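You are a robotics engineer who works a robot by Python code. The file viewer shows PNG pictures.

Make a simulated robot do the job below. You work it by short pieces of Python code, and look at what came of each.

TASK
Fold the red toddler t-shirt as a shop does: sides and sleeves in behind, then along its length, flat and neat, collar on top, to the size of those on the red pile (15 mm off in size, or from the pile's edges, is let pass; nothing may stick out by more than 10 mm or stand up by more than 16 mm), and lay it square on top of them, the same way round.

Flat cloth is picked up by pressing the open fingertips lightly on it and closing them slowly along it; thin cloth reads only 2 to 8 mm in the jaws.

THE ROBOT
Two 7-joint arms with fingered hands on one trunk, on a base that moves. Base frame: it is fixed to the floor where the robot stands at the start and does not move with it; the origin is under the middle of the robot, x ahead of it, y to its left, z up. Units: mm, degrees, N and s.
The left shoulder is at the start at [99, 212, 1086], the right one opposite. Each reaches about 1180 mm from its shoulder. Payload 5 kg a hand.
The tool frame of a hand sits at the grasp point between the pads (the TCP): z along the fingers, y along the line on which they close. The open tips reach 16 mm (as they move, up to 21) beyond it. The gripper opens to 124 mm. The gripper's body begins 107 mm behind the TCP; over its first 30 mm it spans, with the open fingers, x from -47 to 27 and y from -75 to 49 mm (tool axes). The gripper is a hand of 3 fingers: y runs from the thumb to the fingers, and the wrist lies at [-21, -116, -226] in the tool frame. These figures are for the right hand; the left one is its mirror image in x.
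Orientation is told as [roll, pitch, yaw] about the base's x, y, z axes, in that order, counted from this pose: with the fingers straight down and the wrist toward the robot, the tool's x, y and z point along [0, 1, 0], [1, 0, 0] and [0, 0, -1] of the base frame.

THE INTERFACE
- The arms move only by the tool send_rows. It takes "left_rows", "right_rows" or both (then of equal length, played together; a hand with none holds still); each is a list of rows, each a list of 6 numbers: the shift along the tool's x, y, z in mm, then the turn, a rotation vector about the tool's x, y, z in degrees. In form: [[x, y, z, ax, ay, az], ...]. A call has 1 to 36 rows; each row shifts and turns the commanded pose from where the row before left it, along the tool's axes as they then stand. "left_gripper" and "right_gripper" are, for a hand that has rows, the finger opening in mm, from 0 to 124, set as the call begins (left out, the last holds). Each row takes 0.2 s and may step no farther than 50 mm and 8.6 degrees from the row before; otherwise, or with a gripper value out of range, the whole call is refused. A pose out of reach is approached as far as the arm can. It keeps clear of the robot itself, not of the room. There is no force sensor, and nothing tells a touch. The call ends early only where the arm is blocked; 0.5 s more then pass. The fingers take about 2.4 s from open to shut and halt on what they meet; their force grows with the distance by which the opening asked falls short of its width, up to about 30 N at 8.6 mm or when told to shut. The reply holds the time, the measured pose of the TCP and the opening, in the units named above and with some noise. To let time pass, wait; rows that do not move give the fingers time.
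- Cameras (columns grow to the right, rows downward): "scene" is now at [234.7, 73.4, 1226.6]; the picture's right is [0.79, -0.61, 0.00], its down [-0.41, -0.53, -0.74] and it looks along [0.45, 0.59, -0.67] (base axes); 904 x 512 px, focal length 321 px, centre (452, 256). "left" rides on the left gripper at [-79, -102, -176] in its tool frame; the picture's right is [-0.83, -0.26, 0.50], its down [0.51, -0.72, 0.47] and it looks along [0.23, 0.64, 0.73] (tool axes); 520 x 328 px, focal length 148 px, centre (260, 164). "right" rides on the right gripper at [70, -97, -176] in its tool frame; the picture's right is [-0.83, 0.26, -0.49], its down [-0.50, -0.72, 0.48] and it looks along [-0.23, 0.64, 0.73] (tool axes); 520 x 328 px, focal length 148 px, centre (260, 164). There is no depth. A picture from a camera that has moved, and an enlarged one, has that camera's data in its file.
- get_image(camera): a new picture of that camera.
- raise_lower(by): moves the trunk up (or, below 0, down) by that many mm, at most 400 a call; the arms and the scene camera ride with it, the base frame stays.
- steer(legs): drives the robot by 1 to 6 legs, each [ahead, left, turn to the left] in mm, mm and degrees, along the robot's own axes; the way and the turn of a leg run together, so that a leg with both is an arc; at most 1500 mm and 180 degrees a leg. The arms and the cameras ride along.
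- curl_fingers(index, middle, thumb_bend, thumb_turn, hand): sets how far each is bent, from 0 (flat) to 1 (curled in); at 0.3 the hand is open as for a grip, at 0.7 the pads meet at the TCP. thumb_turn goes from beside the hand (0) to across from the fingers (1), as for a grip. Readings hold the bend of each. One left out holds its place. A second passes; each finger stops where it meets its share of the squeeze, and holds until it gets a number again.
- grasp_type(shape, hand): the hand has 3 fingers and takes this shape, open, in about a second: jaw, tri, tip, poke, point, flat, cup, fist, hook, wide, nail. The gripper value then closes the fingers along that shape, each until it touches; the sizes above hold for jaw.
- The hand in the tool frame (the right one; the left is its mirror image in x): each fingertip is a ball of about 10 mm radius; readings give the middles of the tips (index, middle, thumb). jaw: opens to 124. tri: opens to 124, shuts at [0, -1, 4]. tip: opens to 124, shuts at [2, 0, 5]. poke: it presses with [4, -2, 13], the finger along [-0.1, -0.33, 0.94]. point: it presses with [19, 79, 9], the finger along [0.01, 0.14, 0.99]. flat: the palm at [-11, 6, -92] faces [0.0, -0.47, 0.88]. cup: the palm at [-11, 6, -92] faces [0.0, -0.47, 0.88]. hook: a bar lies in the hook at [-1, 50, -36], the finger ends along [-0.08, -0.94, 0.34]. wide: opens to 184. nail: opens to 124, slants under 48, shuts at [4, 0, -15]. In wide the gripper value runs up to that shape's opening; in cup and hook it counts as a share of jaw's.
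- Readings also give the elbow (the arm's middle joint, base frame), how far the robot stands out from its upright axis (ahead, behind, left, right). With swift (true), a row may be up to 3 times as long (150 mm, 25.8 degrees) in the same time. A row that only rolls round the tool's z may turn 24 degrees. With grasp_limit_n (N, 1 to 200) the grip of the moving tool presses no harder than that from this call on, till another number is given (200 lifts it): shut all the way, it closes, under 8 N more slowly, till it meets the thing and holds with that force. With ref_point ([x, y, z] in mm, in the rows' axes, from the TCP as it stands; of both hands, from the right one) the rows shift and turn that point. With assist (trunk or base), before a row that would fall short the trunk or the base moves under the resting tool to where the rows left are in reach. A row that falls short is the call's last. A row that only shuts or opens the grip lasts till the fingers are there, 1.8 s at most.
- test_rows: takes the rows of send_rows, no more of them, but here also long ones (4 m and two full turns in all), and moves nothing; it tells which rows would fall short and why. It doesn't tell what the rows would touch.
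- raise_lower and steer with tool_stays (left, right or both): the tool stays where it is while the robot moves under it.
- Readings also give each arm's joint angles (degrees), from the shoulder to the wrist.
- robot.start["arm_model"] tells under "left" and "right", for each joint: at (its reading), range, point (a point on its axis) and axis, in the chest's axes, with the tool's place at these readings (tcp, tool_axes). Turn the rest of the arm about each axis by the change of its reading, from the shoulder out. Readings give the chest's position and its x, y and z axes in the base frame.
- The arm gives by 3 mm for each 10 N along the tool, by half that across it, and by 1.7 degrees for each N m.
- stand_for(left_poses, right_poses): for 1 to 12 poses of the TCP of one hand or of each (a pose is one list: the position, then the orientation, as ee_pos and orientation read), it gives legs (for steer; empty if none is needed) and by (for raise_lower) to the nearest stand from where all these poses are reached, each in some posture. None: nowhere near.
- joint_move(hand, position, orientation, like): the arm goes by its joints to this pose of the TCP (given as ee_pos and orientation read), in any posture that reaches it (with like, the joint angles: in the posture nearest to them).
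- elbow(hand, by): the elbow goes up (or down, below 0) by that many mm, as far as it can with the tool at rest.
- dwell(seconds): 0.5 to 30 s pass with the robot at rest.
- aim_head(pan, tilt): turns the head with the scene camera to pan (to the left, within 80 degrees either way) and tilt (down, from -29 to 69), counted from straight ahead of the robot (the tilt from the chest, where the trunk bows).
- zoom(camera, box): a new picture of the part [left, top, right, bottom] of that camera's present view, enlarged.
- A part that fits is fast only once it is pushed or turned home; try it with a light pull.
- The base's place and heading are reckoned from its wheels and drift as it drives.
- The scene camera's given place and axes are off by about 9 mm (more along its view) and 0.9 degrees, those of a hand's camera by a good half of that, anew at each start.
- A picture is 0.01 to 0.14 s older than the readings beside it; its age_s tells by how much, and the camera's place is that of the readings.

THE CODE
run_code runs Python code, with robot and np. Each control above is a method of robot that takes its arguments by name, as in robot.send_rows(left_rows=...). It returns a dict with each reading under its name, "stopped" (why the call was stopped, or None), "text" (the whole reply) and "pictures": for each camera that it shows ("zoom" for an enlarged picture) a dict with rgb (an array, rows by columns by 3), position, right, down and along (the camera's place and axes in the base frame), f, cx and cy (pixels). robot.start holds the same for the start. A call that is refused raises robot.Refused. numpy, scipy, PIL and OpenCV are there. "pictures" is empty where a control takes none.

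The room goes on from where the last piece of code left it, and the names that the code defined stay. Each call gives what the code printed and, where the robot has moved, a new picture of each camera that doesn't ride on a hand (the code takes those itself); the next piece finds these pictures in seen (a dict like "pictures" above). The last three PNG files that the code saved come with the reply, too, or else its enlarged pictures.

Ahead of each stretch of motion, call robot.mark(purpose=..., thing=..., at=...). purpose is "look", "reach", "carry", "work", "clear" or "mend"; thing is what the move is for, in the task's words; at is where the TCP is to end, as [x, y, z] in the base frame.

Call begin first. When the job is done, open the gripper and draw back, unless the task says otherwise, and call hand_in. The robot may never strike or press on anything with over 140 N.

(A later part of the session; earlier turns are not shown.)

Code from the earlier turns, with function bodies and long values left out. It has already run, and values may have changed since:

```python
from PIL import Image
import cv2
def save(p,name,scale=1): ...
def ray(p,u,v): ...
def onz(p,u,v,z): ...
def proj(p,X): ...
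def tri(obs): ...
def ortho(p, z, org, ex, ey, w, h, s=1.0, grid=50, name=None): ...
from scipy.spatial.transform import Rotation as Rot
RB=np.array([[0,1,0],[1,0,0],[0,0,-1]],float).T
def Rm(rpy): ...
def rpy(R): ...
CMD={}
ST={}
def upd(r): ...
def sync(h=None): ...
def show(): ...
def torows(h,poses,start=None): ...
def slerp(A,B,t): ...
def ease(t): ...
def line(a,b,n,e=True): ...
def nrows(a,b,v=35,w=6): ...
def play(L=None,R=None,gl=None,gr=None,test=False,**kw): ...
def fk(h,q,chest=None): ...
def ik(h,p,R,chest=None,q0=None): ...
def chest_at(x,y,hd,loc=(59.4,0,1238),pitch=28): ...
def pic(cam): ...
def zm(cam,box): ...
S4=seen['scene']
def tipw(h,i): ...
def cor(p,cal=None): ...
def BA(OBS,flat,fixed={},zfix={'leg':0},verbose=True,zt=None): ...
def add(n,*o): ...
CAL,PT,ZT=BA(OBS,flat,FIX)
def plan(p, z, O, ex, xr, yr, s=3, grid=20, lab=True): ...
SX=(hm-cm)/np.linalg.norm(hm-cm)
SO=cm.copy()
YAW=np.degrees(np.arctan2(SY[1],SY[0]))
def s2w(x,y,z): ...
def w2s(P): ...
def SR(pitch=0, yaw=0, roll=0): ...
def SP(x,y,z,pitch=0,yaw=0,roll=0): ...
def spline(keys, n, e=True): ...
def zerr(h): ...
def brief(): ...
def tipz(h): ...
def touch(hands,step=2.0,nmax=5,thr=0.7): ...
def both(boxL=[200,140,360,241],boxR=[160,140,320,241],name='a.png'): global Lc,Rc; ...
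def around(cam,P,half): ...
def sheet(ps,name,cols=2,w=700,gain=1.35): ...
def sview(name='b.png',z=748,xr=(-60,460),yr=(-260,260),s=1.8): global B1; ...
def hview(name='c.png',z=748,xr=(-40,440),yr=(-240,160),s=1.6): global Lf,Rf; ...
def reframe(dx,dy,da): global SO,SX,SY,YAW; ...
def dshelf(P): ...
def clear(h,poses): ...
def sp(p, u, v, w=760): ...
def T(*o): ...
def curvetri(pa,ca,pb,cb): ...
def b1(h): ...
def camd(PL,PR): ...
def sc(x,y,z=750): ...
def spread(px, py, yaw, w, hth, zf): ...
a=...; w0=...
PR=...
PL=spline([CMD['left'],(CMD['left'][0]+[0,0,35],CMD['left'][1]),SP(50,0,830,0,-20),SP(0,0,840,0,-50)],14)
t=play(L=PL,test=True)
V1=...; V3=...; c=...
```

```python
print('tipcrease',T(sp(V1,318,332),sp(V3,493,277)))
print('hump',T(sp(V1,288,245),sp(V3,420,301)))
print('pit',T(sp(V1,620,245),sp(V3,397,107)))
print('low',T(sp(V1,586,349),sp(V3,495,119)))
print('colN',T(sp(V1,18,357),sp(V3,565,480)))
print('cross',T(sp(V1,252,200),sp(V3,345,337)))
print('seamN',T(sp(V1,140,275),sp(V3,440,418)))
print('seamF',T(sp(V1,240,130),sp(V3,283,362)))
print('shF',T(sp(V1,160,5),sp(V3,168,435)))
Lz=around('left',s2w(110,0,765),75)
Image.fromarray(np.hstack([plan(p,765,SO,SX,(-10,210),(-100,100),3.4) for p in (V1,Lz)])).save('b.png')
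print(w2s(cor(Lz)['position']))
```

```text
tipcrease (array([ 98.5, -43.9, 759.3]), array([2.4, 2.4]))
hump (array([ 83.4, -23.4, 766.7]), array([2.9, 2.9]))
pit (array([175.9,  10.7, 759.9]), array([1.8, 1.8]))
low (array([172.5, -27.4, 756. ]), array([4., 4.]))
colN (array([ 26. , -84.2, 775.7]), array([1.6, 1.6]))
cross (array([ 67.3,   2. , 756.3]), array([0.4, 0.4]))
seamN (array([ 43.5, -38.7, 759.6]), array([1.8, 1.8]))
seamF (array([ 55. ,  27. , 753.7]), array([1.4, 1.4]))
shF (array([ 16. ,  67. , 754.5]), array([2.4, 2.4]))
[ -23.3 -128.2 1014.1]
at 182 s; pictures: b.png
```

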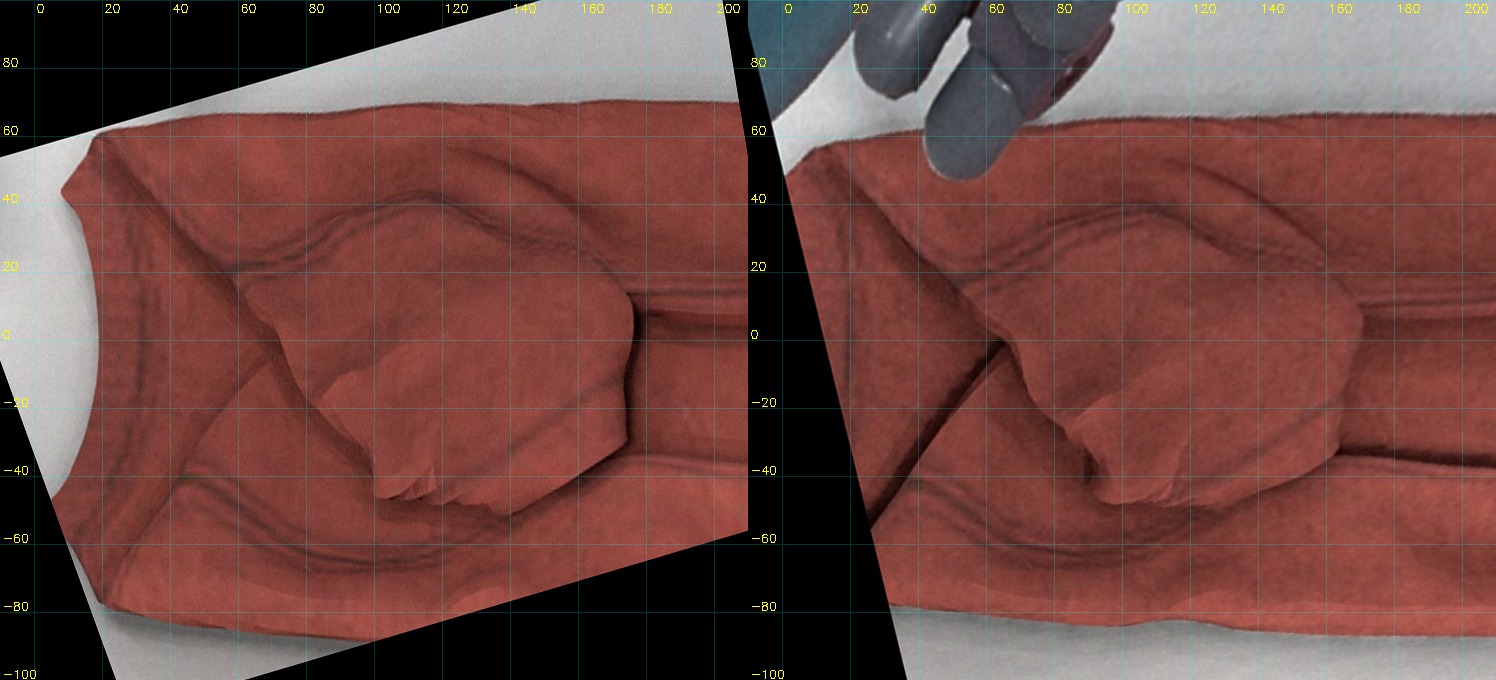

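```python
from scipy import ndimage as ndi
def avgz(cam,P,half,n=4):
    p=around(cam,P,half);f=pic(cam);u,v=proj(cor(f),P);W,H=f['rgb'].shape[1],f['rgb'].shape[0];hh=half*H/W
    u=np.clip(u,half,W-half);v=np.clip(v,hh,H-hh)
    ims=[zm(cam,[u-half,v-hh,u+half,v+hh]) for i in range(n)]
    q=dict(ims[0]);q['rgb']=np.mean([i['rgb'].astype(np.float32) for i in ims],0);return q
def rect(p,z,O,ex,xr,yr,s,off=(0,0)):
    ex=np.array(ex,float)[:2];ey=np.array([-ex[1],ex[0]]);O=np.array(O,float)[:2]+ex*off[0]+ey*off[1]
    g=np.log(p['rgb'].astype(np.float32)@np.array([0.6,0.25,0.15],np.float32)+8)
    q=cor(p);q['rgb']=g
    im=ortho(q,z,O+ex*xr[0]+ey*yr[1],ex,[*ey],xr[1]-xr[0],yr[1]-yr[0],s)
    return ndi.gaussian_filter(im,0.7*s)-ndi.gaussian_filter(im,3*s)
def ncc(a,b,w):
    f=lambda x:ndi.gaussian_filter(x,w)
    a=np.tanh(a/0.02);b=np.tanh(b/0.02)
    return f(a*b)/np.sqrt(f(a*a)*f(b*b)+1e-9)
def bias(pa,pb,z,O,ex,xr,yr,s=2,m=14):
    a=rect(pa,z,O,ex,xr,yr,s);b=rect(pb,z,O,ex,(xr[0]-m,xr[1]+m),(yr[0]-m,yr[1]+m),s)
    r=cv2.matchTemplate(np.tanh(b/0.02).astype(np.float32),np.tanh(a/0.02).astype(np.float32),cv2.TM_CCOEFF_NORMED)
    j,i=np.unravel_index(r.argmax(),r.shape);return np.array([i/s-m,m-j/s]),r.max()
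def hmap(pa,pb,O,ex,xr,yr,zs,off,s=1.5,w=5):
    C=np.array([ncc(rect(pa,z,O,ex,xr,yr,s),rect(pb,z,O,ex,xr,yr,s,off),w*s) for z in zs])
    C=ndi.gaussian_filter1d(C,1,axis=0);return np.array(zs)[C.argmax(0)],C.max(0)
def hshow(Z,C,xr,yr,z0,z1,name,s=1.5,thr=0.3,k=2.4,base=745):
    im=cv2.applyColorMap(np.clip((Z-z0)/(z1-z0)*255,0,255).astype(np.uint8),cv2.COLORMAP_TURBO)[...,::-1].copy();im[C<thr]=40
    im=cv2.resize(im,None,fx=k,fy=k,interpolation=cv2.INTER_NEAREST)
    for x in range(xr[0]+10,xr[1],20):
        for y in range(yr[0]+10,yr[1],20):
            i,j=int((x-xr[0])*s),int((yr[1]-y)*s)
            if C[j,i]>thr: cv2.putText(im,'%d'%(Z[j,i]-base),(int(i*k)-8,int(j*k)+4),0,0.45,(255,255,255),1)
        cv2.putText(im,str(x),(int((x-xr[0])*s*k)-8,10),0,0.35,(255,255,0))
    for y in range(yr[0]+10,yr[1],20): cv2.putText(im,str(y),(0,int((yr[1]-y)*s*k)-8),0,0.35,(255,255,0))
    Image.fromarray(im).save(name)
PA=avgz('scene',s2w(130,0,760),75);PB=avgz('left',s2w(130,0,760),75)
print(bias(PA,PB,748.5,SO,SX,(18,42),(-12,20)),bias(PA,PB,748.5,SO,SX,(190,250),(-8,10)))
```

```text
(array([12. ,  3.5]), np.float32(0.19504471)) (array([13.5,  4.5]), np.float32(0.46236235))
at 182 s; pictures: 574_zoom.png, 575_zoom.png, 576_zoom.png
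```

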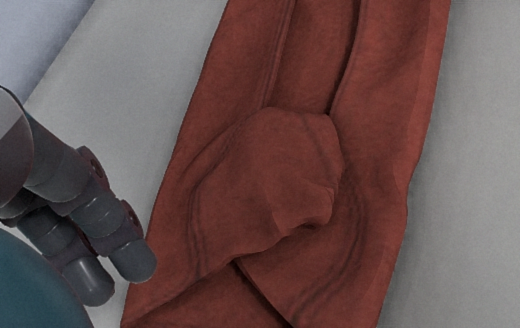

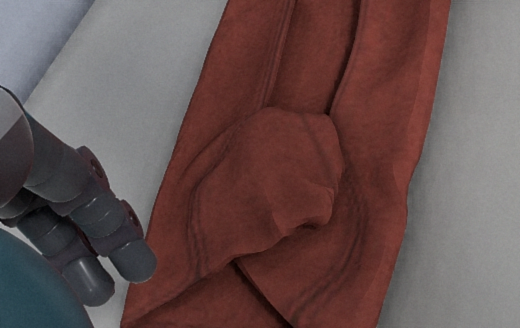

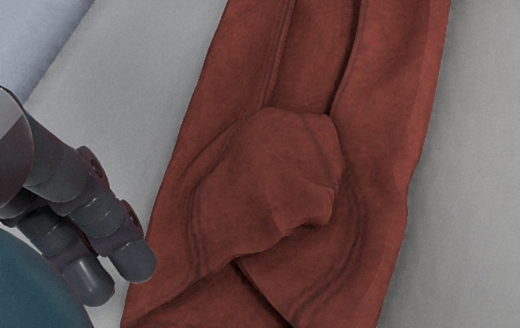

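```python
xr=(0,260);yr=(-95,95)
a=rect(PA,748.5,SO,SX,xr,yr,2.5);b=rect(PB,748.5,SO,SX,xr,yr,2.5)
print(a.std(),np.median(np.abs(a)),np.median(np.abs(b)))
Image.fromarray(np.clip(128+np.hstack([a,b])*4000,0,255).astype(np.uint8)).save('a.png')
```

```text
0.1061607 0.020286798 0.018222809
at 182 s; pictures: a.png
```

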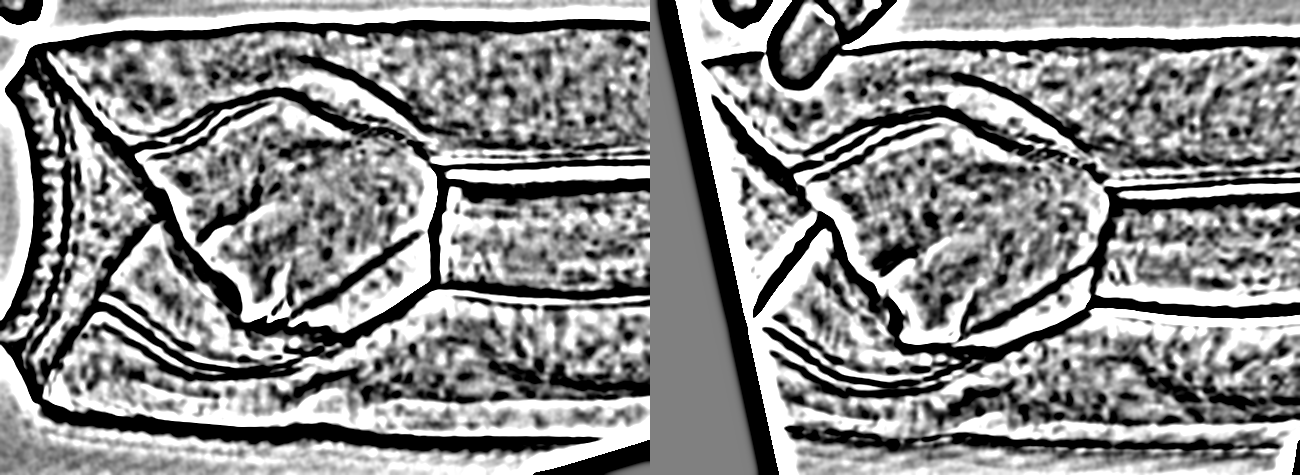

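```python
def rect2(p,z,O,ex,xr,yr,s):
    ex=np.array(ex,float)[:2];ey=np.array([-ex[1],ex[0]]);O=np.array(O,float)[:2]
    g=np.log(p['rgb'].astype(np.float32)@np.array([0.6,0.25,0.15],np.float32)+8)
    q=cor(p);q['rgb']=g
    im=ortho(q,z,O+ex*xr[0]+ey*yr[1],ex,[*ey],xr[1]-xr[0],yr[1]-yr[0],s)
    d=ndi.gaussian_filter(im,0.6*s)-ndi.gaussian_filter(im,1.6*s)
    return (d/np.sqrt(ndi.gaussian_filter(d*d,2.5*s)+1e-5)).astype(np.float32)
def matches(pa,pb,z,O,ex,xr,yr,step=10,h=10,m=24,s=2.5,thr=0.4):
    X=(xr[0]-h-m,xr[1]+h+m);Y=(yr[0]-h-m,yr[1]+h+m)
    a=rect2(pa,z,O,ex,X,Y,s);b=rect2(pb,z,O,ex,X,Y,s);out=[]
    ex=np.array(ex,float)[:2];ey=np.array([-ex[1],ex[0]]);O=np.array(O,float)[:2];ca,cb=cor(pa),cor(pb)
    H=int(h*s);M=int(m*s)
    for x in range(xr[0],xr[1]+1,step):
        for y in range(yr[0],yr[1]+1,step):
            i,j=int(round((x-X[0])*s)),int(round((Y[1]-y)*s))
            t=a[j-H:j+H,i-H:i+H];w=b[max(0,j-H-M):j+H+M,max(0,i-H-M):i+H+M]
            if t.std()<0.3 or w.shape!=(2*(H+M),)*2: continue
            r=cv2.matchTemplate(w,t,cv2.TM_CCOEFF_NORMED);jj,ii=np.unravel_index(r.argmax(),r.shape)
            if r.max()<thr: continue
            dx,dy=(ii-M)/s,(M-jj)/s
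            out.append((x,y,dx,dy,r.max()))
    return np.array(out)
def heights(Mt,pa,pb,z,O,ex,off):
    ex=np.array(ex,float)[:2];ey=np.array([-ex[1],ex[0]]);O=np.array(O,float)[:2];ca,cb=cor(pa),cor(pb);res=[]
    for x,y,dx,dy,c in Mt:
        A=np.r_[O+ex*x+ey*y,z];B=np.r_[O+ex*(x+dx-off[0])+ey*(y+dy-off[1]),z]
        X,e=tri([(ca,*proj(ca,A)),(cb,*proj(cb,B))]);res.append(((X[:2]-O)@ex,(X[:2]-O)@ey,X[2],e[0]*2,c))
    return np.array(res)
Mt=matches(PA,PB,756,SO,SX,(30,250),(-70,70))
print(len(Mt));print(Mt[(np.abs(Mt[:,1])<=10)])
```

```text
300
[[ 30.  -10.  -23.6  19.2   0.8]
 [ 30.    0.  -22.    2.    1. ]
 [ 30.   10.  -19.2 -20.8   0.7]
 [ 50.  -10.    0.8  -2.8   0.5]
 [ 50.   10.   -7.2  -2.    0.5]
 [ 60.  -10.   -3.6  -8.4   0.6]
 [ 60.    0.   -4.8  -9.6   0.5]
 [ 70.    0.    2.8  -8.8   0.5]
 [ 70.   10.    3.2  -9.6   0.5]
 [ 80.  -10.  -19.2  23.6   0.4]
 [ 80.    0.    1.6  -6.8   0.5]
 [ 80.   10.    1.2  -6.8   0.5]
 [ 90.    0.    7.2 -11.2   0.5]
 [ 90.   10.    0.4  -6.4   0.4]
 [100.    0.    6.  -10.8   0.5]
 [100.   10.   -7.6 -18.8   0.4]
 [110.    0.    7.2  -9.6   0.4]
 [110.   10.    7.6  -9.6   0.6]
 [120.  -10.    6.4  -9.6   0.5]
 [120.    0.    7.2  -9.6   0.6]
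 [120.   10.    7.6  -9.6   0.7]
 [130.    0.    6.4  -8.8   0.4]
 [140.  -10.    4.8  -7.6   0.7]
 [140.    0.    5.6  -8.4   0.6]
 [140.   10.    6.   -8.8   0.5]
 [150.  -10.    4.8  -7.2   0.8]
 [150.    0.    5.6  -8.    0.7]
 [150.   10.    6.   -8.4   0.7]
 [160.  -10.    4.4  -7.6   0.7]
 [160.    0.    5.6  -8.    0.6]
 [160.   10.    6.   -8.4   0.7]
 [170.  -10.   -2.  -11.2   0.4]
 [170.    0.   -1.2 -10.8   0.5]
 [170.   10.    2.   -3.6   0.5]
 [180.    0.   -2.  -13.6   0.5]
 [180.   10.    2.   -5.6   0.4]
 [190.  -10.  -12.4  -0.4   0.4]
 [200.  -10.  -12.4  -0.4   0.6]
 [200.    0.  -12.8  -1.2   0.5]
 [200.   10.   18.   -3.6   0.4]
 [210.  -10.  -13.2  -0.4   0.7]
 [210.    0.  -13.2  -0.8   0.6]
 [210.   10.  -15.6  13.6   0.4]
 [220.  -10.  -13.2   0.    0.7]
 [220.    0.  -13.2  -0.4   0.6]
 [220.   10.   22.   -2.8   0.5]
 [230.  -10.  -13.6   0.    0.7]
 [230.    0.  -13.6  -0.4   0.6]
 [230.   10.  -13.6   4.8   0.4]
 [240.  -10.  -13.2  -0.4   0.7]
 [240.    0.  -14.   -0.4   0.7]
 [240.   10.  -14.4   4.8   0.4]
 [250.  -10.  -12.8  -0.8   0.7]
 [250.    0.  -13.6  -0.8   0.6]
 [250.   10.    6.8  -3.2   0.4]]
at 182 s; pictures: none, as the robot has not moved
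```

```python
def hplot(Hh,pa,O,ex,xr,yr,zp,name,base=745.5,emax=1.6,s=4):
    q=dict(pa);q['rgb']=np.clip(pa['rgb'],0,255).astype(np.uint8)
    im=plan(q,zp,O,ex,xr,yr,s).copy()
    for x,y,z,e,c in Hh:
        if e<emax and -3<z-base<120: cv2.putText(im,'%d'%round(z-base),(int((x-xr[0])*s)-8,int((yr[1]-y)*s)+4),0,0.42,(255,255,255),1)
    Image.fromarray(im).save(name)
Hh=heights(Mt,PA,PB,756,SO,SX,(-6.2,-3))
hplot(Hh,PA,SO,SX,(0,270),(-95,95),765,'a.png',emax=2.2)
```

```text
at 182 s; pictures: a.png
```

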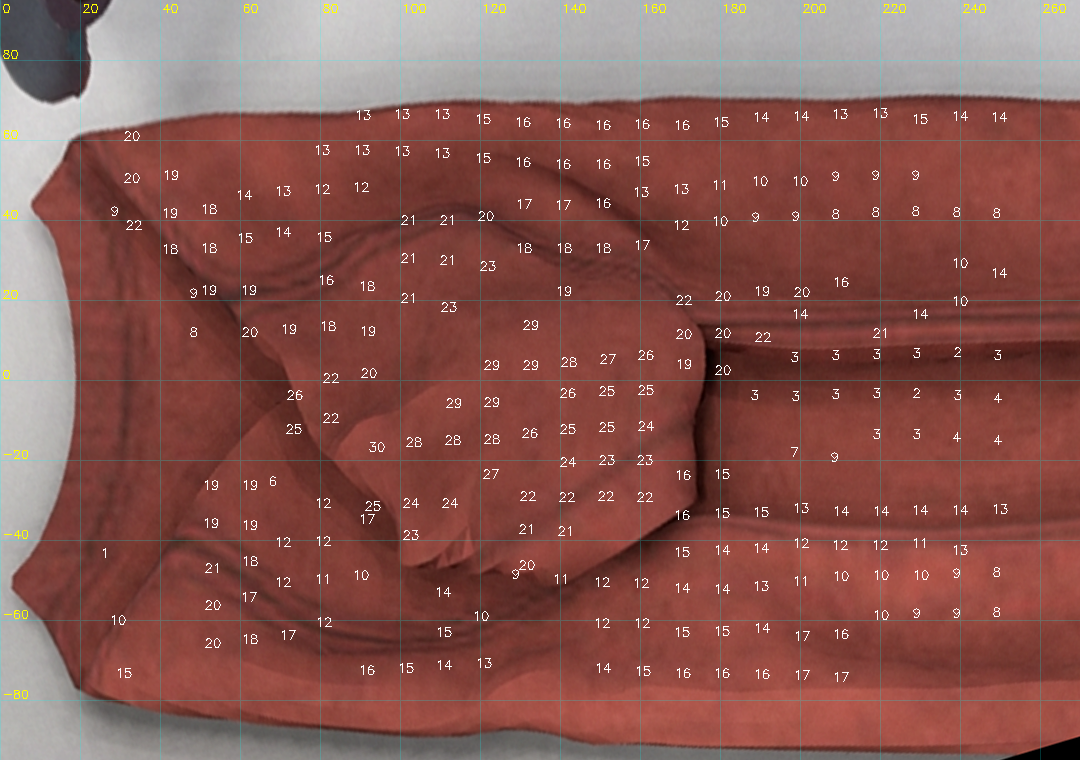

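```python
TA=21.45;NA=np.array([np.cos(np.radians(TA)),np.sin(np.radians(TA))]);NB=np.array([-NA[1],NA[0]])
def t2w(a,b,z): return np.r_[NA*a+NB*b,z]
def w2t(P): P=np.array(P,float);return np.r_[P[:2]@NA,P[:2]@NB,P[2]]
def TR(pitch=0,yaw=0,roll=0): return Rot.from_euler('z',TA+yaw,degrees=True).as_matrix()@Rot.from_euler('xy',[roll,pitch],degrees=True).as_matrix()@RB
def TP(a,b,z,pitch=0,yaw=0,roll=0): return (t2w(a,b,z),TR(pitch,yaw,roll))
print('edge',w2t(PT['tabNR']),w2t(PT['tabNL']),'shelf',w2t(PT['shR_b']),w2t(PT['shL_t']))
print('strip',w2t(s2w(0,8,750)),w2t(s2w(195,2,750)),w2t(s2w(390,0,750)),YAW)
print('pile',[w2t(PT[k]) for k in ('pNL','pNR','pcolL','pcolR','pbNR','pbFR')])
print('tray',[w2t(onz(cor(S4),u,v,z)) for u,v,z in ((416,222,746),(418,207,800),(459,167,800),(339,178,800))],'desk',w2t(onz(cor(S4),297,204,790)))
def chk(lst,st,**k):
    ch=chest_at(*st,**k);q0={h:ST[h+'_joint angles'] for h in ('left','right')}
    for h,P in lst:
        q,e,m=ik(h,P[0],P[1],ch,q0[h]);q0[h]=q;print(' ',h,w2t(P[0]).round(),np.round(q),'err',round(e,1),'margin',round(m),'elbow',w2t(fk(h,q,ch)[2][3]).round())
B=260
lst=[]
for a,z,pt in ((668,762,-40),(600,880,-25),(740,940,0),(915,785,22),(745,762,-30),(740,1020,-10)):
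    lst+= [('left',TP(a,B+55,z,pt,-22)),('right',TP(a,B-55,z,pt,22))]
lst.sort(key=lambda x:x[0])
chk(lst,(179,55,40))
lst=[]
for a,z,pt in ((900,1020,-10),(800,950,-25),(695,825,-45)):
    lst+= [('left',TP(a,700+50,z,pt,-15)),('right',TP(a,700-50,z,pt,25))]
lst.sort(key=lambda x:x[0])
for st in ((179,55,65),(100,110,60),(-110,560,25)): print(st);chk(lst,st)
```

```text
edge [680.8 -92.3 745.4] [679.9 833.7 746. ] shelf [ 991.3  -63.2 1065.9] [ 985.9  407.2 1083. ]
strip [850.6 414.8 750. ] [890.2 223.8 750. ] [933.8  33.7 750. ] 34.94181204460082
pile [array([698.5, 778.1, 798.6]), array([702. , 624.8, 789.8]), array([886.5, 748.4, 797.1]), array([888.3, 657.8, 799. ]), array([700.6, 622.3, 749.9]), array([868.1, 610.4, 753.3])]
tray [array([929. , 533.4, 746. ]), array([935.9, 524.7, 800. ]), array([1162. ,  524.5,  800. ]), array([930.3, 816.4, 800. ])] desk [784.9 843.6 790. ]
  left [668. 315. 762.] [ 48.  70. -65. 123. 110.  18. -58.] err 0.0 margin 21 elbow [ 130.  651. 1048.]
  left [600. 315. 880.] [ 137.   81. -147.  143.  164.   25.  -92.] err 0.9 margin 0 elbow [ 139.  688. 1232.]
  left [740. 315. 940.] [ 137.   57. -122.  126.   66.  -40.   40.] err 0.0 margin 18 elbow [ 332.  664. 1305.]
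  left [915. 315. 785.] [ 118.   28. -115.   81.   91.  -51.   13.] err 0.0 margin 32 elbow [ 545.  536. 1217.]
  left [745. 315. 762.] [ 44.  58. -47. 119.  25. -19.  27.] err 0.0 margin 25 elbow [165. 613. 968.]
  left [ 740.  315. 1020.] [ 78.  58. -44. 131.  64. -67.  23.] err 0.0 margin 13 elbow [ 282.  656. 1073.]
  right [668. 205. 762.] [  75.   28. -107.  126.  -38. -101.   97.] err 0.0 margin 14 elbow [ 687. -277.  923.]
  right [600. 205. 880.] [  51.   19.  -74.  142.  -32. -106.   58.] err 0.0 margin 2 elbow [ 548. -248.  806.]
  right [740. 205. 940.] [  86.   28.  -66.  129.   33. -106.   74.] err 0.0 margin 9 elbow [ 748. -258. 1008.]
  right [915. 205. 785.] [ 83.  25. -63.  89.  47. -89.  50.] err 0.0 margin 26 elbow [ 740. -233.  988.]
  right [745. 205. 762.] [ 63.  33. -81. 124. -27. -84.  81.] err 0.0 margin 20 elbow [ 632. -331.  886.]
  right [ 740.  205. 1020.] [ 103.   31.  -77.  135.   36. -104.   86.] err 0.0 margin 9 elbow [ 791. -264. 1129.]
(179, 55, 65)
  left [ 900.  750. 1020.] [107.  11. -46.  32.  82. -68. -50.] err 0.0 margin 30 elbow [ 395.  562. 1163.]
  left [800. 750. 950.] [ 85.  26. -36.  63.  90. -60. -50.] err 0.0 margin 49 elbow [ 241.  598. 1016.]
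  left [695. 750. 825.] [ 62.  27. -15.  67. 107. -58. -78.] err 0.0 margin 50 elbow [149. 526. 888.]
  right [ 900.  650. 1020.] [117.  18. -90.  74.  44. -78.  79.] err 0.0 margin 37 elbow [ 805.  124. 1224.]
  right [800. 650. 950.] [112.  15. -97.  88.  23. -87.  99.] err 0.0 margin 28 elbow [ 791.  141. 1177.]
  right [695. 650. 825.] [ 102.    4. -111.   85.   -1. -101.  116.] err 0.0 margin 14 elbow [ 721.  200. 1085.]
(100, 110, 60)
  left [ 900.  750. 1020.] [103.  16. -48.  46.  79. -65. -36.] err 0.0 margin 39 elbow [ 356.  645. 1131.]
  left [800. 750. 950.] [ 82.  30. -39.  73.  85. -53. -38.] err 0.0 margin 53 elbow [ 206.  678. 1004.]
  left [695. 750. 825.] [ 55.  29. -16.  78. 104. -49. -71.] err 0.0 margin 52 elbow [ 99. 590. 865.]
  right [ 900.  650. 1020.] [117.  21. -90.  78.  44. -75.  76.] err 0.0 margin 40 elbow [ 772.  123. 1224.]
  right [800. 650. 950.] [111.  20. -96.  94.  21. -85.  96.] err 0.0 margin 30 elbow [ 766.  130. 1172.]
  right [695. 650. 825.] [ 101.   10. -111.   93.   -7.  -99.  113.] err 0.0 margin 16 elbow [ 711.  189. 1076.]
(-110, 560, 25)
  left [ 900.  750. 1020.] [ 81.  40. -42. 109.  44. -78.  30.] err 0.0 margin 35 elbow [ 472. 1084. 1022.]
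  left [800. 750. 950.] [ 58.  49. -36. 129.  24. -62.  40.] err 0.0 margin 15 elbow [ 335. 1135.  956.]
  left [695. 750. 825.] [ 13.  35. -16. 131.  -8. -26.  36.] err 0.0 margin 13 elbow [  81. 1038.  835.]
  right [ 900.  650. 1020.] [117.  33. -90. 105.  50. -62.  61.] err 0.0 margin 39 elbow [ 625.  147. 1222.]
  right [800. 650. 950.] [103.  39. -90. 125.  15. -67.  79.] err 0.0 margin 19 elbow [ 589.  105. 1124.]
  right [695. 650. 825.] [  82.   40. -102.  128.  -38.  -72.   96.] err 0.0 margin 16 elbow [520.  96. 992.]
at 182 s; pictures: none, as the robot has not moved
```

```python
reframe(0,7,-0.9)   # strip's own axis: collar (0,0), hem (390,0)
print(w2t(s2w(0,0,750)),w2t(s2w(390,0,750)),YAW-TA)
PL=line(CMD['left'],SP(46,1,805,-6,-85),9);PR=spline([CMD['right'],SP(400,10,800,2,-3),SP(335,0,805,0,-10)],9)
t=play(PL,PR,test=True)
if 'fall short' not in t['text']:
    robot.mark(purpose='reach',thing='both ends of the red toddler t-shirt',at=PL[-1][0].round().tolist())
    play(PL,PR,gl=3,gr=3)
    x,y,hd=ST['robot x, y, heading'];d=np.array([45-x,45-y]);th=np.radians(hd)
    leg=[float(d@[np.cos(th),np.sin(th)]),float(d@[-np.sin(th),np.cos(th)]),0];print(leg)
    keep=dict(CMD)
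    upd(robot.steer(legs=[leg],tool_stays='both'));show();sync()
    sview(z=750,xr=(-60,440),yr=(-130,130),s=2.2)
```

```text
[849.6 414.6 750. ] [934.6  34.  750. ] 12.591812044600825
every row is in reach
left fingertips at the last pose, as now bent (base frame): [[682.0, 627.0, 803.0], [701.0, 641.0, 803.0], [644.0, 686.0, 797.0]]
right fingertips at the last pose, as now bent (base frame): [[838.0, 432.0, 800.0], [849.0, 410.0, 800.0], [810.0, 410.0, 802.0]]
[-109.62463954193245, 78.10402297770185, 0]
left [667.1, 658.6, 804.6] [-0.1, -5.9, -50.9] w 3.2 err [ 1.4 -0.4 -0.4] q [87.9, 21.2, -52.7, 55.0, 93.2, -76.6, -71.2] elb [180.2, 628.0, 1020.1] tips [[-8.2, 10.8, 5.4], [15.6, 10.9, 5.2], [-0.2, -12.3, 2.6]]
right [826.6, 416.5, 805.0] [0.0, 0.2, 23.9] w 3.2 err [-0.1 -2.5  0. ] q [102.7, 44.5, -92.4, 94.2, 41.0, -66.8, 78.9] elb [703.9, -80.0, 1132.1] tips [[9.6, 11.4, 5.6], [-15.1, 10.7, 4.5], [0.1, -12.2, 3.3]]
t 188.3 stopped None base [36.5, 45.0, 39.9] chest [85.4, 81.6, 1238.8]
at 188 s; pictures: scene, b.png
```

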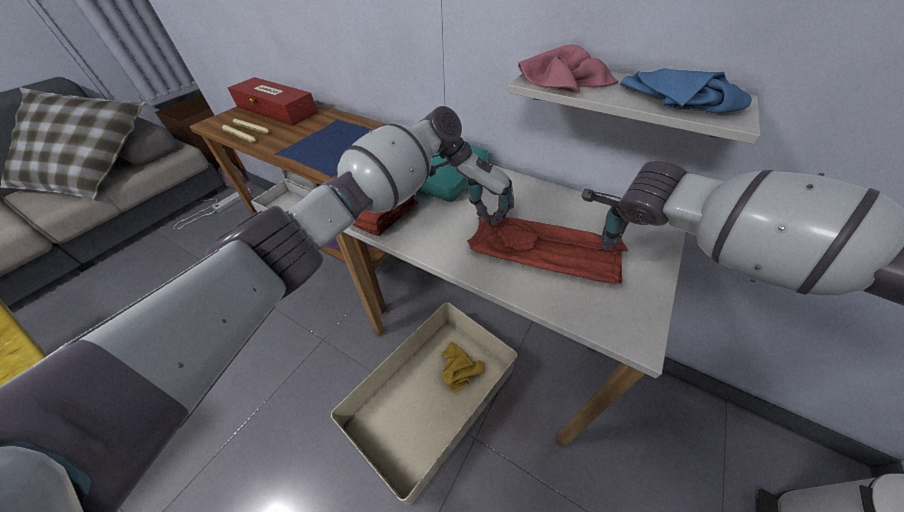

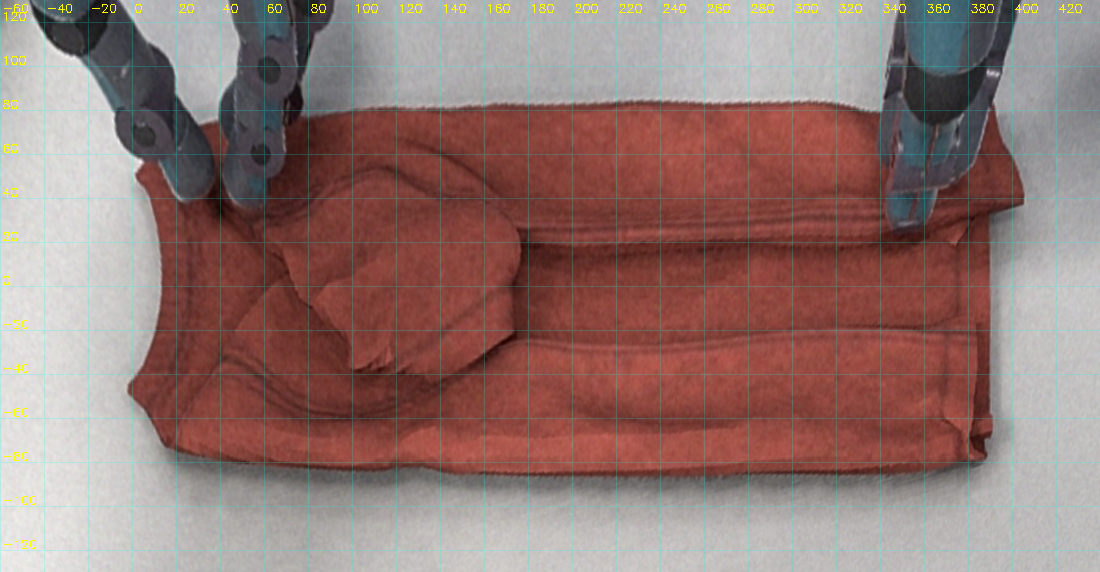

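```python
O0=SO.copy();ang=TA-(YAW-90);O1=t2w(643,260,0)[:2]
R2=lambda t:np.array([[np.cos(np.radians(t)),-np.sin(np.radians(t))],[np.sin(np.radians(t)),np.cos(np.radians(t))]])
pole=np.linalg.solve(np.eye(2)-R2(ang),O1-R2(ang)@O0);print(ang,w2t(np.r_[pole,0]))
def swung(P,s):
    p,R=P;return (np.r_[pole+R2(ang*s)@(p[:2]-pole),p[2]],Rot.from_euler('z',ang*s,degrees=True).as_matrix()@R)
Lp0=SP(52,-2,760,-6,-85);Rp0=SP(335,-3,764,-2,-10)
PL=line(CMD['left'],Lp0,6)+[swung(Lp0,k/16) for k in range(1,17)];PR=line(CMD['right'],Rp0,6)+[swung(Rp0,k/16) for k in range(1,17)]
print(clear('left',PL),clear('right',PR),camd(PL,PR).min(),[w2t(p[0]).round() for p in (PL[13],PL[-1],PR[13],PR[-1])])
t=play(PL,PR,test=True)
if 'fall short' not in t['text']:
    robot.mark(purpose='reach',thing='both ends of the red toddler t-shirt',at=Lp0[0].round().tolist())
    play(PL[:6],PR[:6]);brief();print(touch(['left','right'],2,4,1.8));brief()
    sheet([around('left',Lp0[0],80),around('right',Rp0[0],80)],'a.png',w=760,gain=1.6)
```

```text
77.40818795539917 [842.8 208.4   0. ]
(119, 125) (14, 91) 309.0 [array([758., 340., 760.]), array([695., 258., 760.]), array([979., 162., 764.]), array([978., 257., 764.])]
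every row is in reach
left fingertips at the last pose, as now bent (base frame): [[566.0, 491.0, 756.0], [555.0, 513.0, 756.0], [542.0, 488.0, 756.0]]
right fingertips at the last pose, as now bent (base frame): [[805.0, 607.0, 759.0], [828.0, 612.0, 759.0], [818.0, 587.0, 760.0]]
left cmd [ 52.  -2. 760.] err [ 0.3 -0.3  0.6] ori [-0.   0.1  0.1] w 3.2 tips [[-8.2, 10.8, 5.4], [15.6, 10.9, 5.2], [-0.2, -12.3, 2.6]]
right cmd [335.  -3. 764.] err [-0.9 -0.3  0.9] ori [-0.2  0.2 -0.1] w 3.2 tips [[9.6, 11.4, 5.6], [-15.1, 10.7, 4.5], [0.1, -12.2, 3.3]]
left z 758.0 give 0.4 [[-8.2, 10.8, 5.4], [15.6, 10.9, 5.2], [-0.2, -12.3, 2.6]]
right z 762.0 give -0.6 [[9.6, 11.4, 5.6], [-15.1, 10.7, 4.5], [0.1, -12.2, 3.3]]
left z 756.0 give 0.7 [[-8.2, 10.8, 5.4], [15.6, 10.9, 5.2], [-0.2, -12.3, 2.6]]
right z 760.0 give 0.0 [[9.6, 11.4, 5.6], [-15.1, 10.7, 4.5], [0.1, -12.2, 3.3]]
left z 754.0 give 2.33 [[-8.2, 10.8, 5.4], [15.6, 10.9, 5.2], [-0.2, -12.2, 3.7]]
right z 758.0 give 0.1 [[9.6, 11.4, 5.6], [-15.1, 10.7, 4.5], [0.1, -12.2, 3.3]]
left z 754.0 give 2.33 [[-8.2, 10.8, 5.4], [15.6, 10.9, 5.2], [-0.2, -12.2, 3.7]]
right z 756.0 give 1.93 [[9.6, 11.4, 5.6], [-15.1, 10.7, 4.5], [-0.1, -12.4, 4.1]]
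{'left': True, 'right': True}
left cmd [ 52.  -2. 754.] err [ 0.1 -0.9  3.3] ori [0.1 0.1 0.1] w 2.1 tips [[-8.2, 10.8, 5.4], [15.6, 10.9, 5.2], [-0.2, -12.2, 3.7]]
right cmd [335.  -3. 756.] err [-1.2  0.1  3.1] ori [-0.1  0.1 -0.1] w 1.5 tips [[9.6, 11.4, 5.6], [-15.1, 10.7, 4.5], [-0.1, -12.4, 4.1]]
at 193 s; pictures: scene, a.png
```

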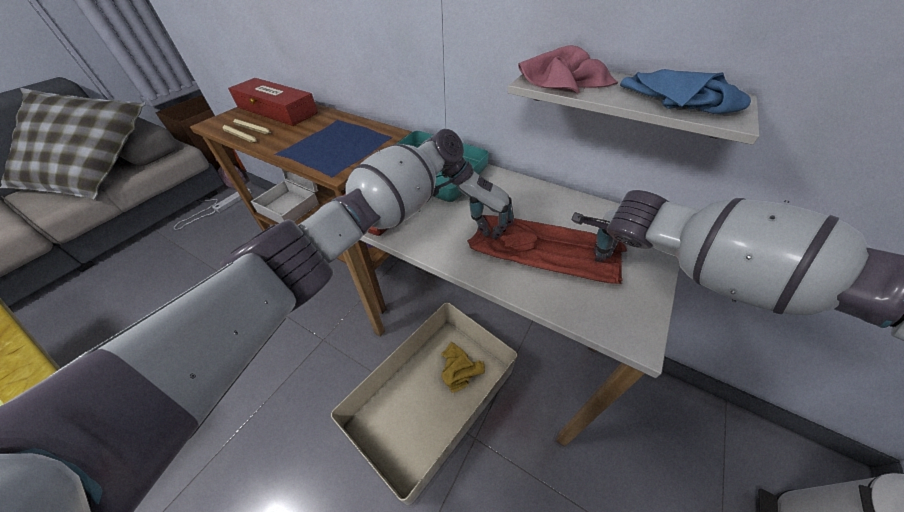

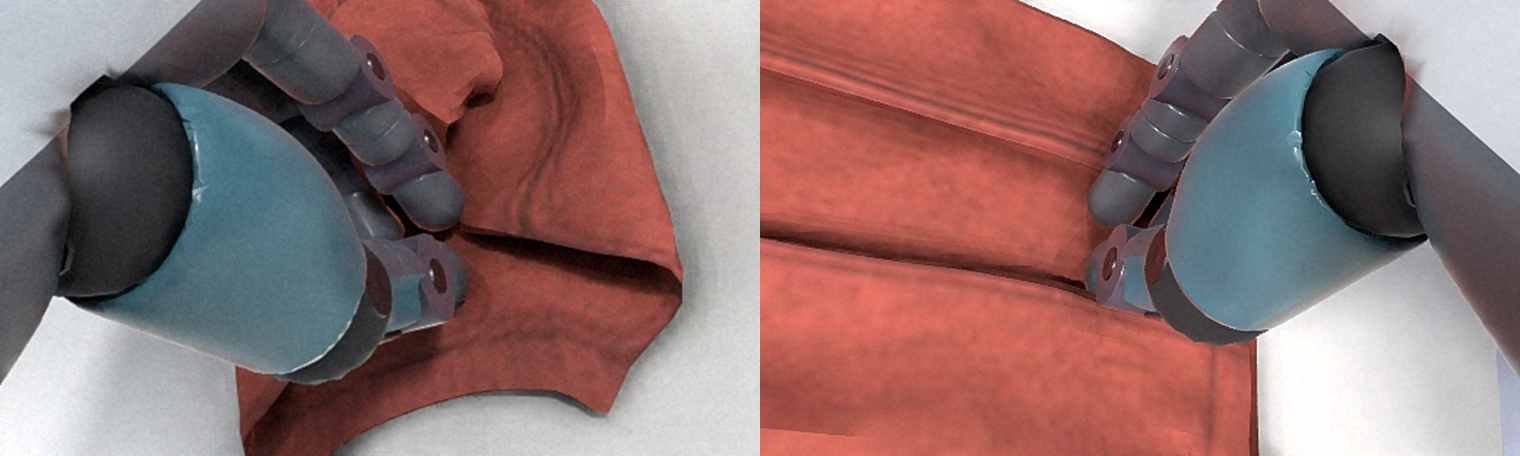

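```python
import inspect
np.set_printoptions(precision=2,suppress=True)
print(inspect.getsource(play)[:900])
brief()
p=pic('scene');Image.fromarray(p['rgb']).resize((1356,768)).save('a.png')
sview('b.png')
sheet([pic('left'),pic('right')],'c.png')
print(O1, w2t(O1) if len(O1)==3 else w2t(np.r_[O1,0]))
for h in CMD: print(h,w2t(CMD[h][0]),w2t(swung(CMD[h],1)[0]))
```

```text
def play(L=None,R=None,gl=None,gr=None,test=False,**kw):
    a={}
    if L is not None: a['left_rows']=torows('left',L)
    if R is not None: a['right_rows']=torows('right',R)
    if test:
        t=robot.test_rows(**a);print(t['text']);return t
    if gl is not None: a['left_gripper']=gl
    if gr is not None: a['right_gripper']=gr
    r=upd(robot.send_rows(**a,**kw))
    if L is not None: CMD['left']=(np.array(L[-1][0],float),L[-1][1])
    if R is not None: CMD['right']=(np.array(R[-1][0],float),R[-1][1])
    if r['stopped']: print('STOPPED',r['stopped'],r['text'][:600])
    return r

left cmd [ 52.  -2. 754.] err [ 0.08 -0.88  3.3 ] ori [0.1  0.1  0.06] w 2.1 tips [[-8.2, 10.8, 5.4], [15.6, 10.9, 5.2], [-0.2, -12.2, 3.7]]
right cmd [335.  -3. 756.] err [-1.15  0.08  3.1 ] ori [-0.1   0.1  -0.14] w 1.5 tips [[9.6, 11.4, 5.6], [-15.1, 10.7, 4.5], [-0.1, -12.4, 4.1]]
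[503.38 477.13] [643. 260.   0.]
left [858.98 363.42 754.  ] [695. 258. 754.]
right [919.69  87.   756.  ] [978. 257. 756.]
at 193 s; pictures: a.png, b.png, c.png
```

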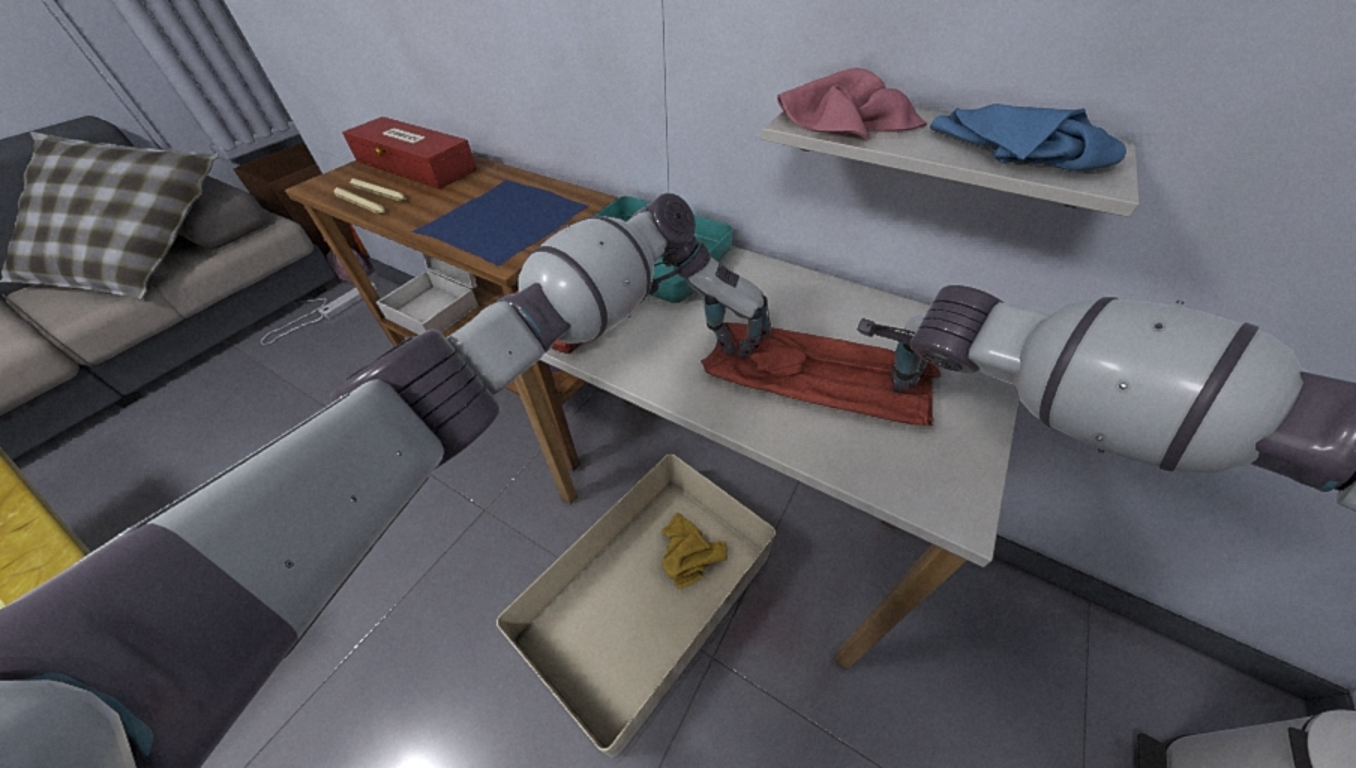

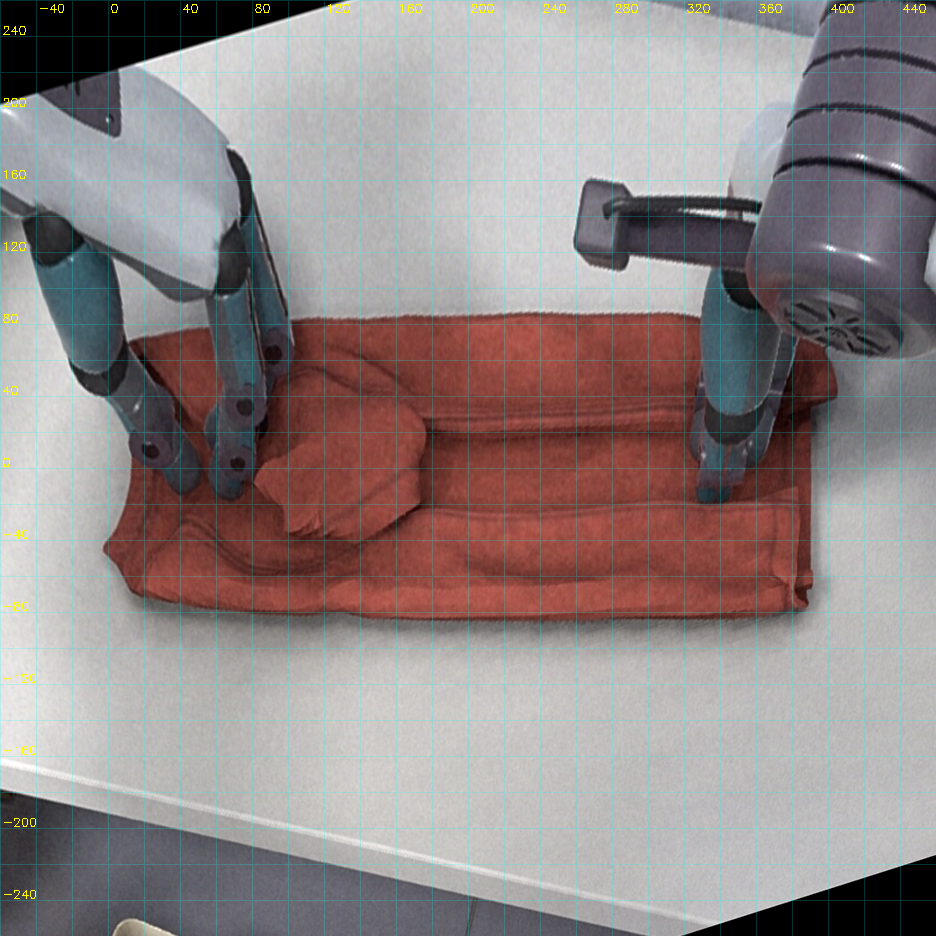

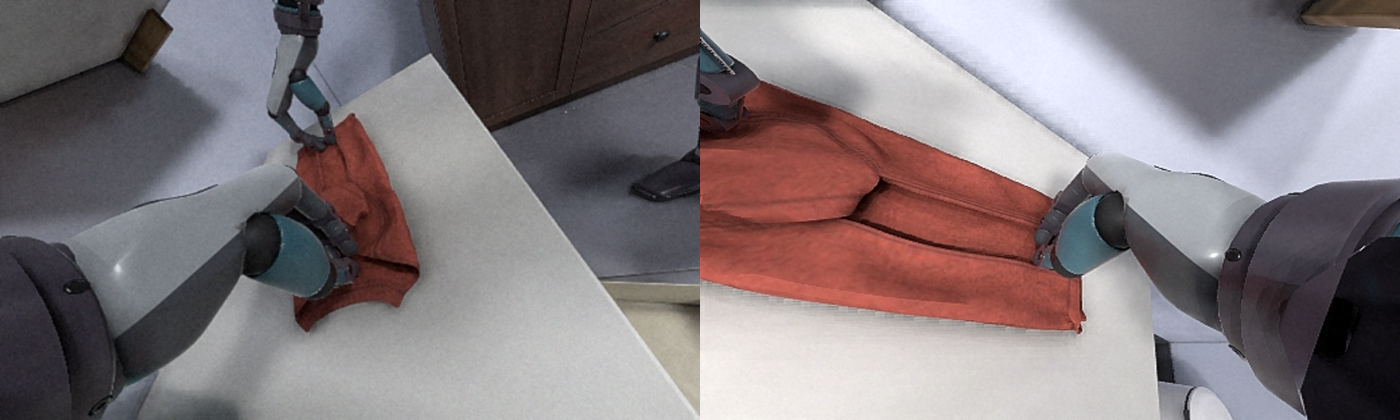

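```python
PL0=(CMD['left'][0].copy(),CMD['left'][1].copy());PR0=(CMD['right'][0].copy(),CMD['right'][1].copy())
robot.mark(purpose='work',thing='red toddler t-shirt',at=[float(v) for v in swung(PL0,1)[0]])
ks=[0.5,1.4,2.4,3.4,4.4,5.4,6.2]
play([swung(PL0,k/16) for k in ks],[swung(PR0,k/16) for k in ks])
brief()
sview('b.png',yr=(-300,220))
sheet([pic('left'),pic('right')],'c.png')
```

```text
left cmd [ 46.99 -82.52 754.  ] err [-0.17 -0.32  4.  ] ori [ 0.6  -0.   -0.14] w 2.1 tips [[-8.2, 10.8, 5.4], [16.7, 11.8, 3.8], [1.3, -11.7, 4.0]]
right cmd [292.58  58.1  756.  ] err [-1.1  -0.29  2.8 ] ori [-0.    0.2  -0.04] w 2.5 tips [[9.6, 11.4, 5.6], [-15.0, 10.7, 4.1], [-0.1, -12.4, 4.1]]
at 195 s; pictures: scene, b.png, c.png
```

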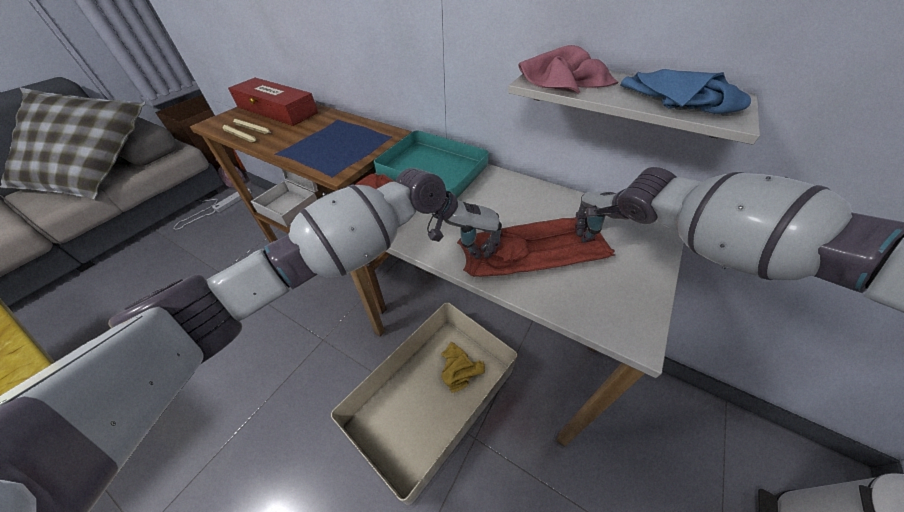

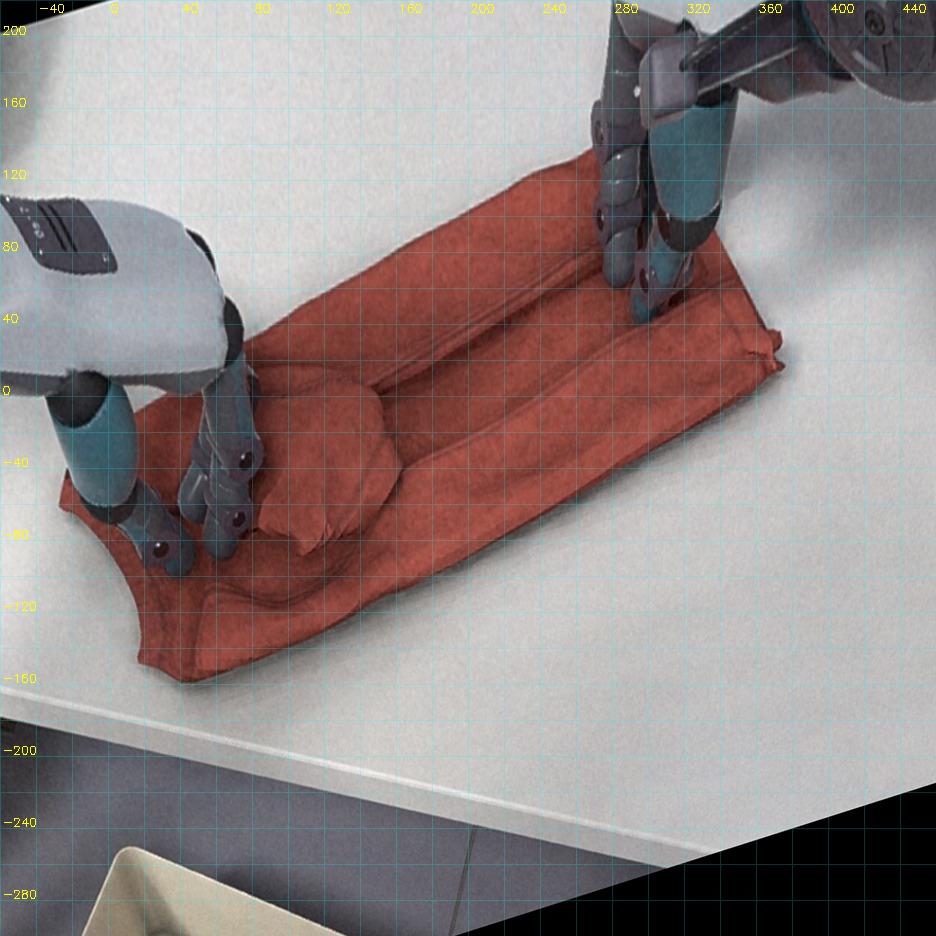

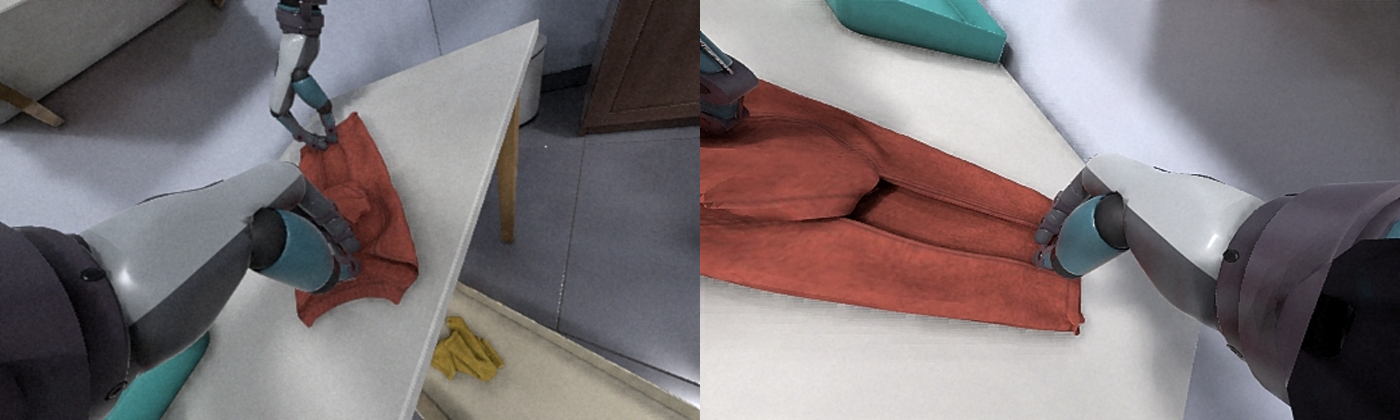

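```python
ks=[6.7,7.6,8.6,9.6,10.6,11.6,12.6,13.6,14.6,15.5,16]
Ls=[swung(PL0,k/16) for k in ks];Rs=[swung(PR0,k/16) for k in ks]
print(clear('left',Ls),clear('right',Rs),camd(Ls,Rs))
Ls=[(p+[0,0,0.8*min(1,i/3)],R) for i,(p,R) in enumerate(Ls)]
if min(clear('right',Rs))>=5:
    play(Ls,Rs)
    SO_old=(SO.copy(),YAW)
    SO=np.array(O1[:2],float);reframe(0,0,ang)
    print(SO,SX,YAW)
    brief()
    sview('b.png',yr=(-260,260))
    sheet([pic('left'),pic('right')],'c.png')
```

```text
(259, 225) (22, 123) [309. 309. 309. 309. 309. 309. 309. 309. 309. 309. 309.]
[503.38 477.13] [0.93 0.37] 111.44999999999999
left cmd [ 52.   -2.  754.8] err [-1.38  0.35  1.5 ] ori [-0.   -0.1   0.05] w 3.6 tips [[-7.4, 10.5, 3.6], [15.8, 8.7, 3.3], [0.1, -6.2, 2.8]]
right cmd [335.  -3. 756.] err [0.16 1.18 3.3 ] ori [0.   0.1  0.05] w 1.3 tips [[9.6, 11.4, 5.6], [-15.0, 10.7, 4.1], [-0.1, -12.4, 4.1]]
at 198 s; pictures: scene, b.png, c.png
```

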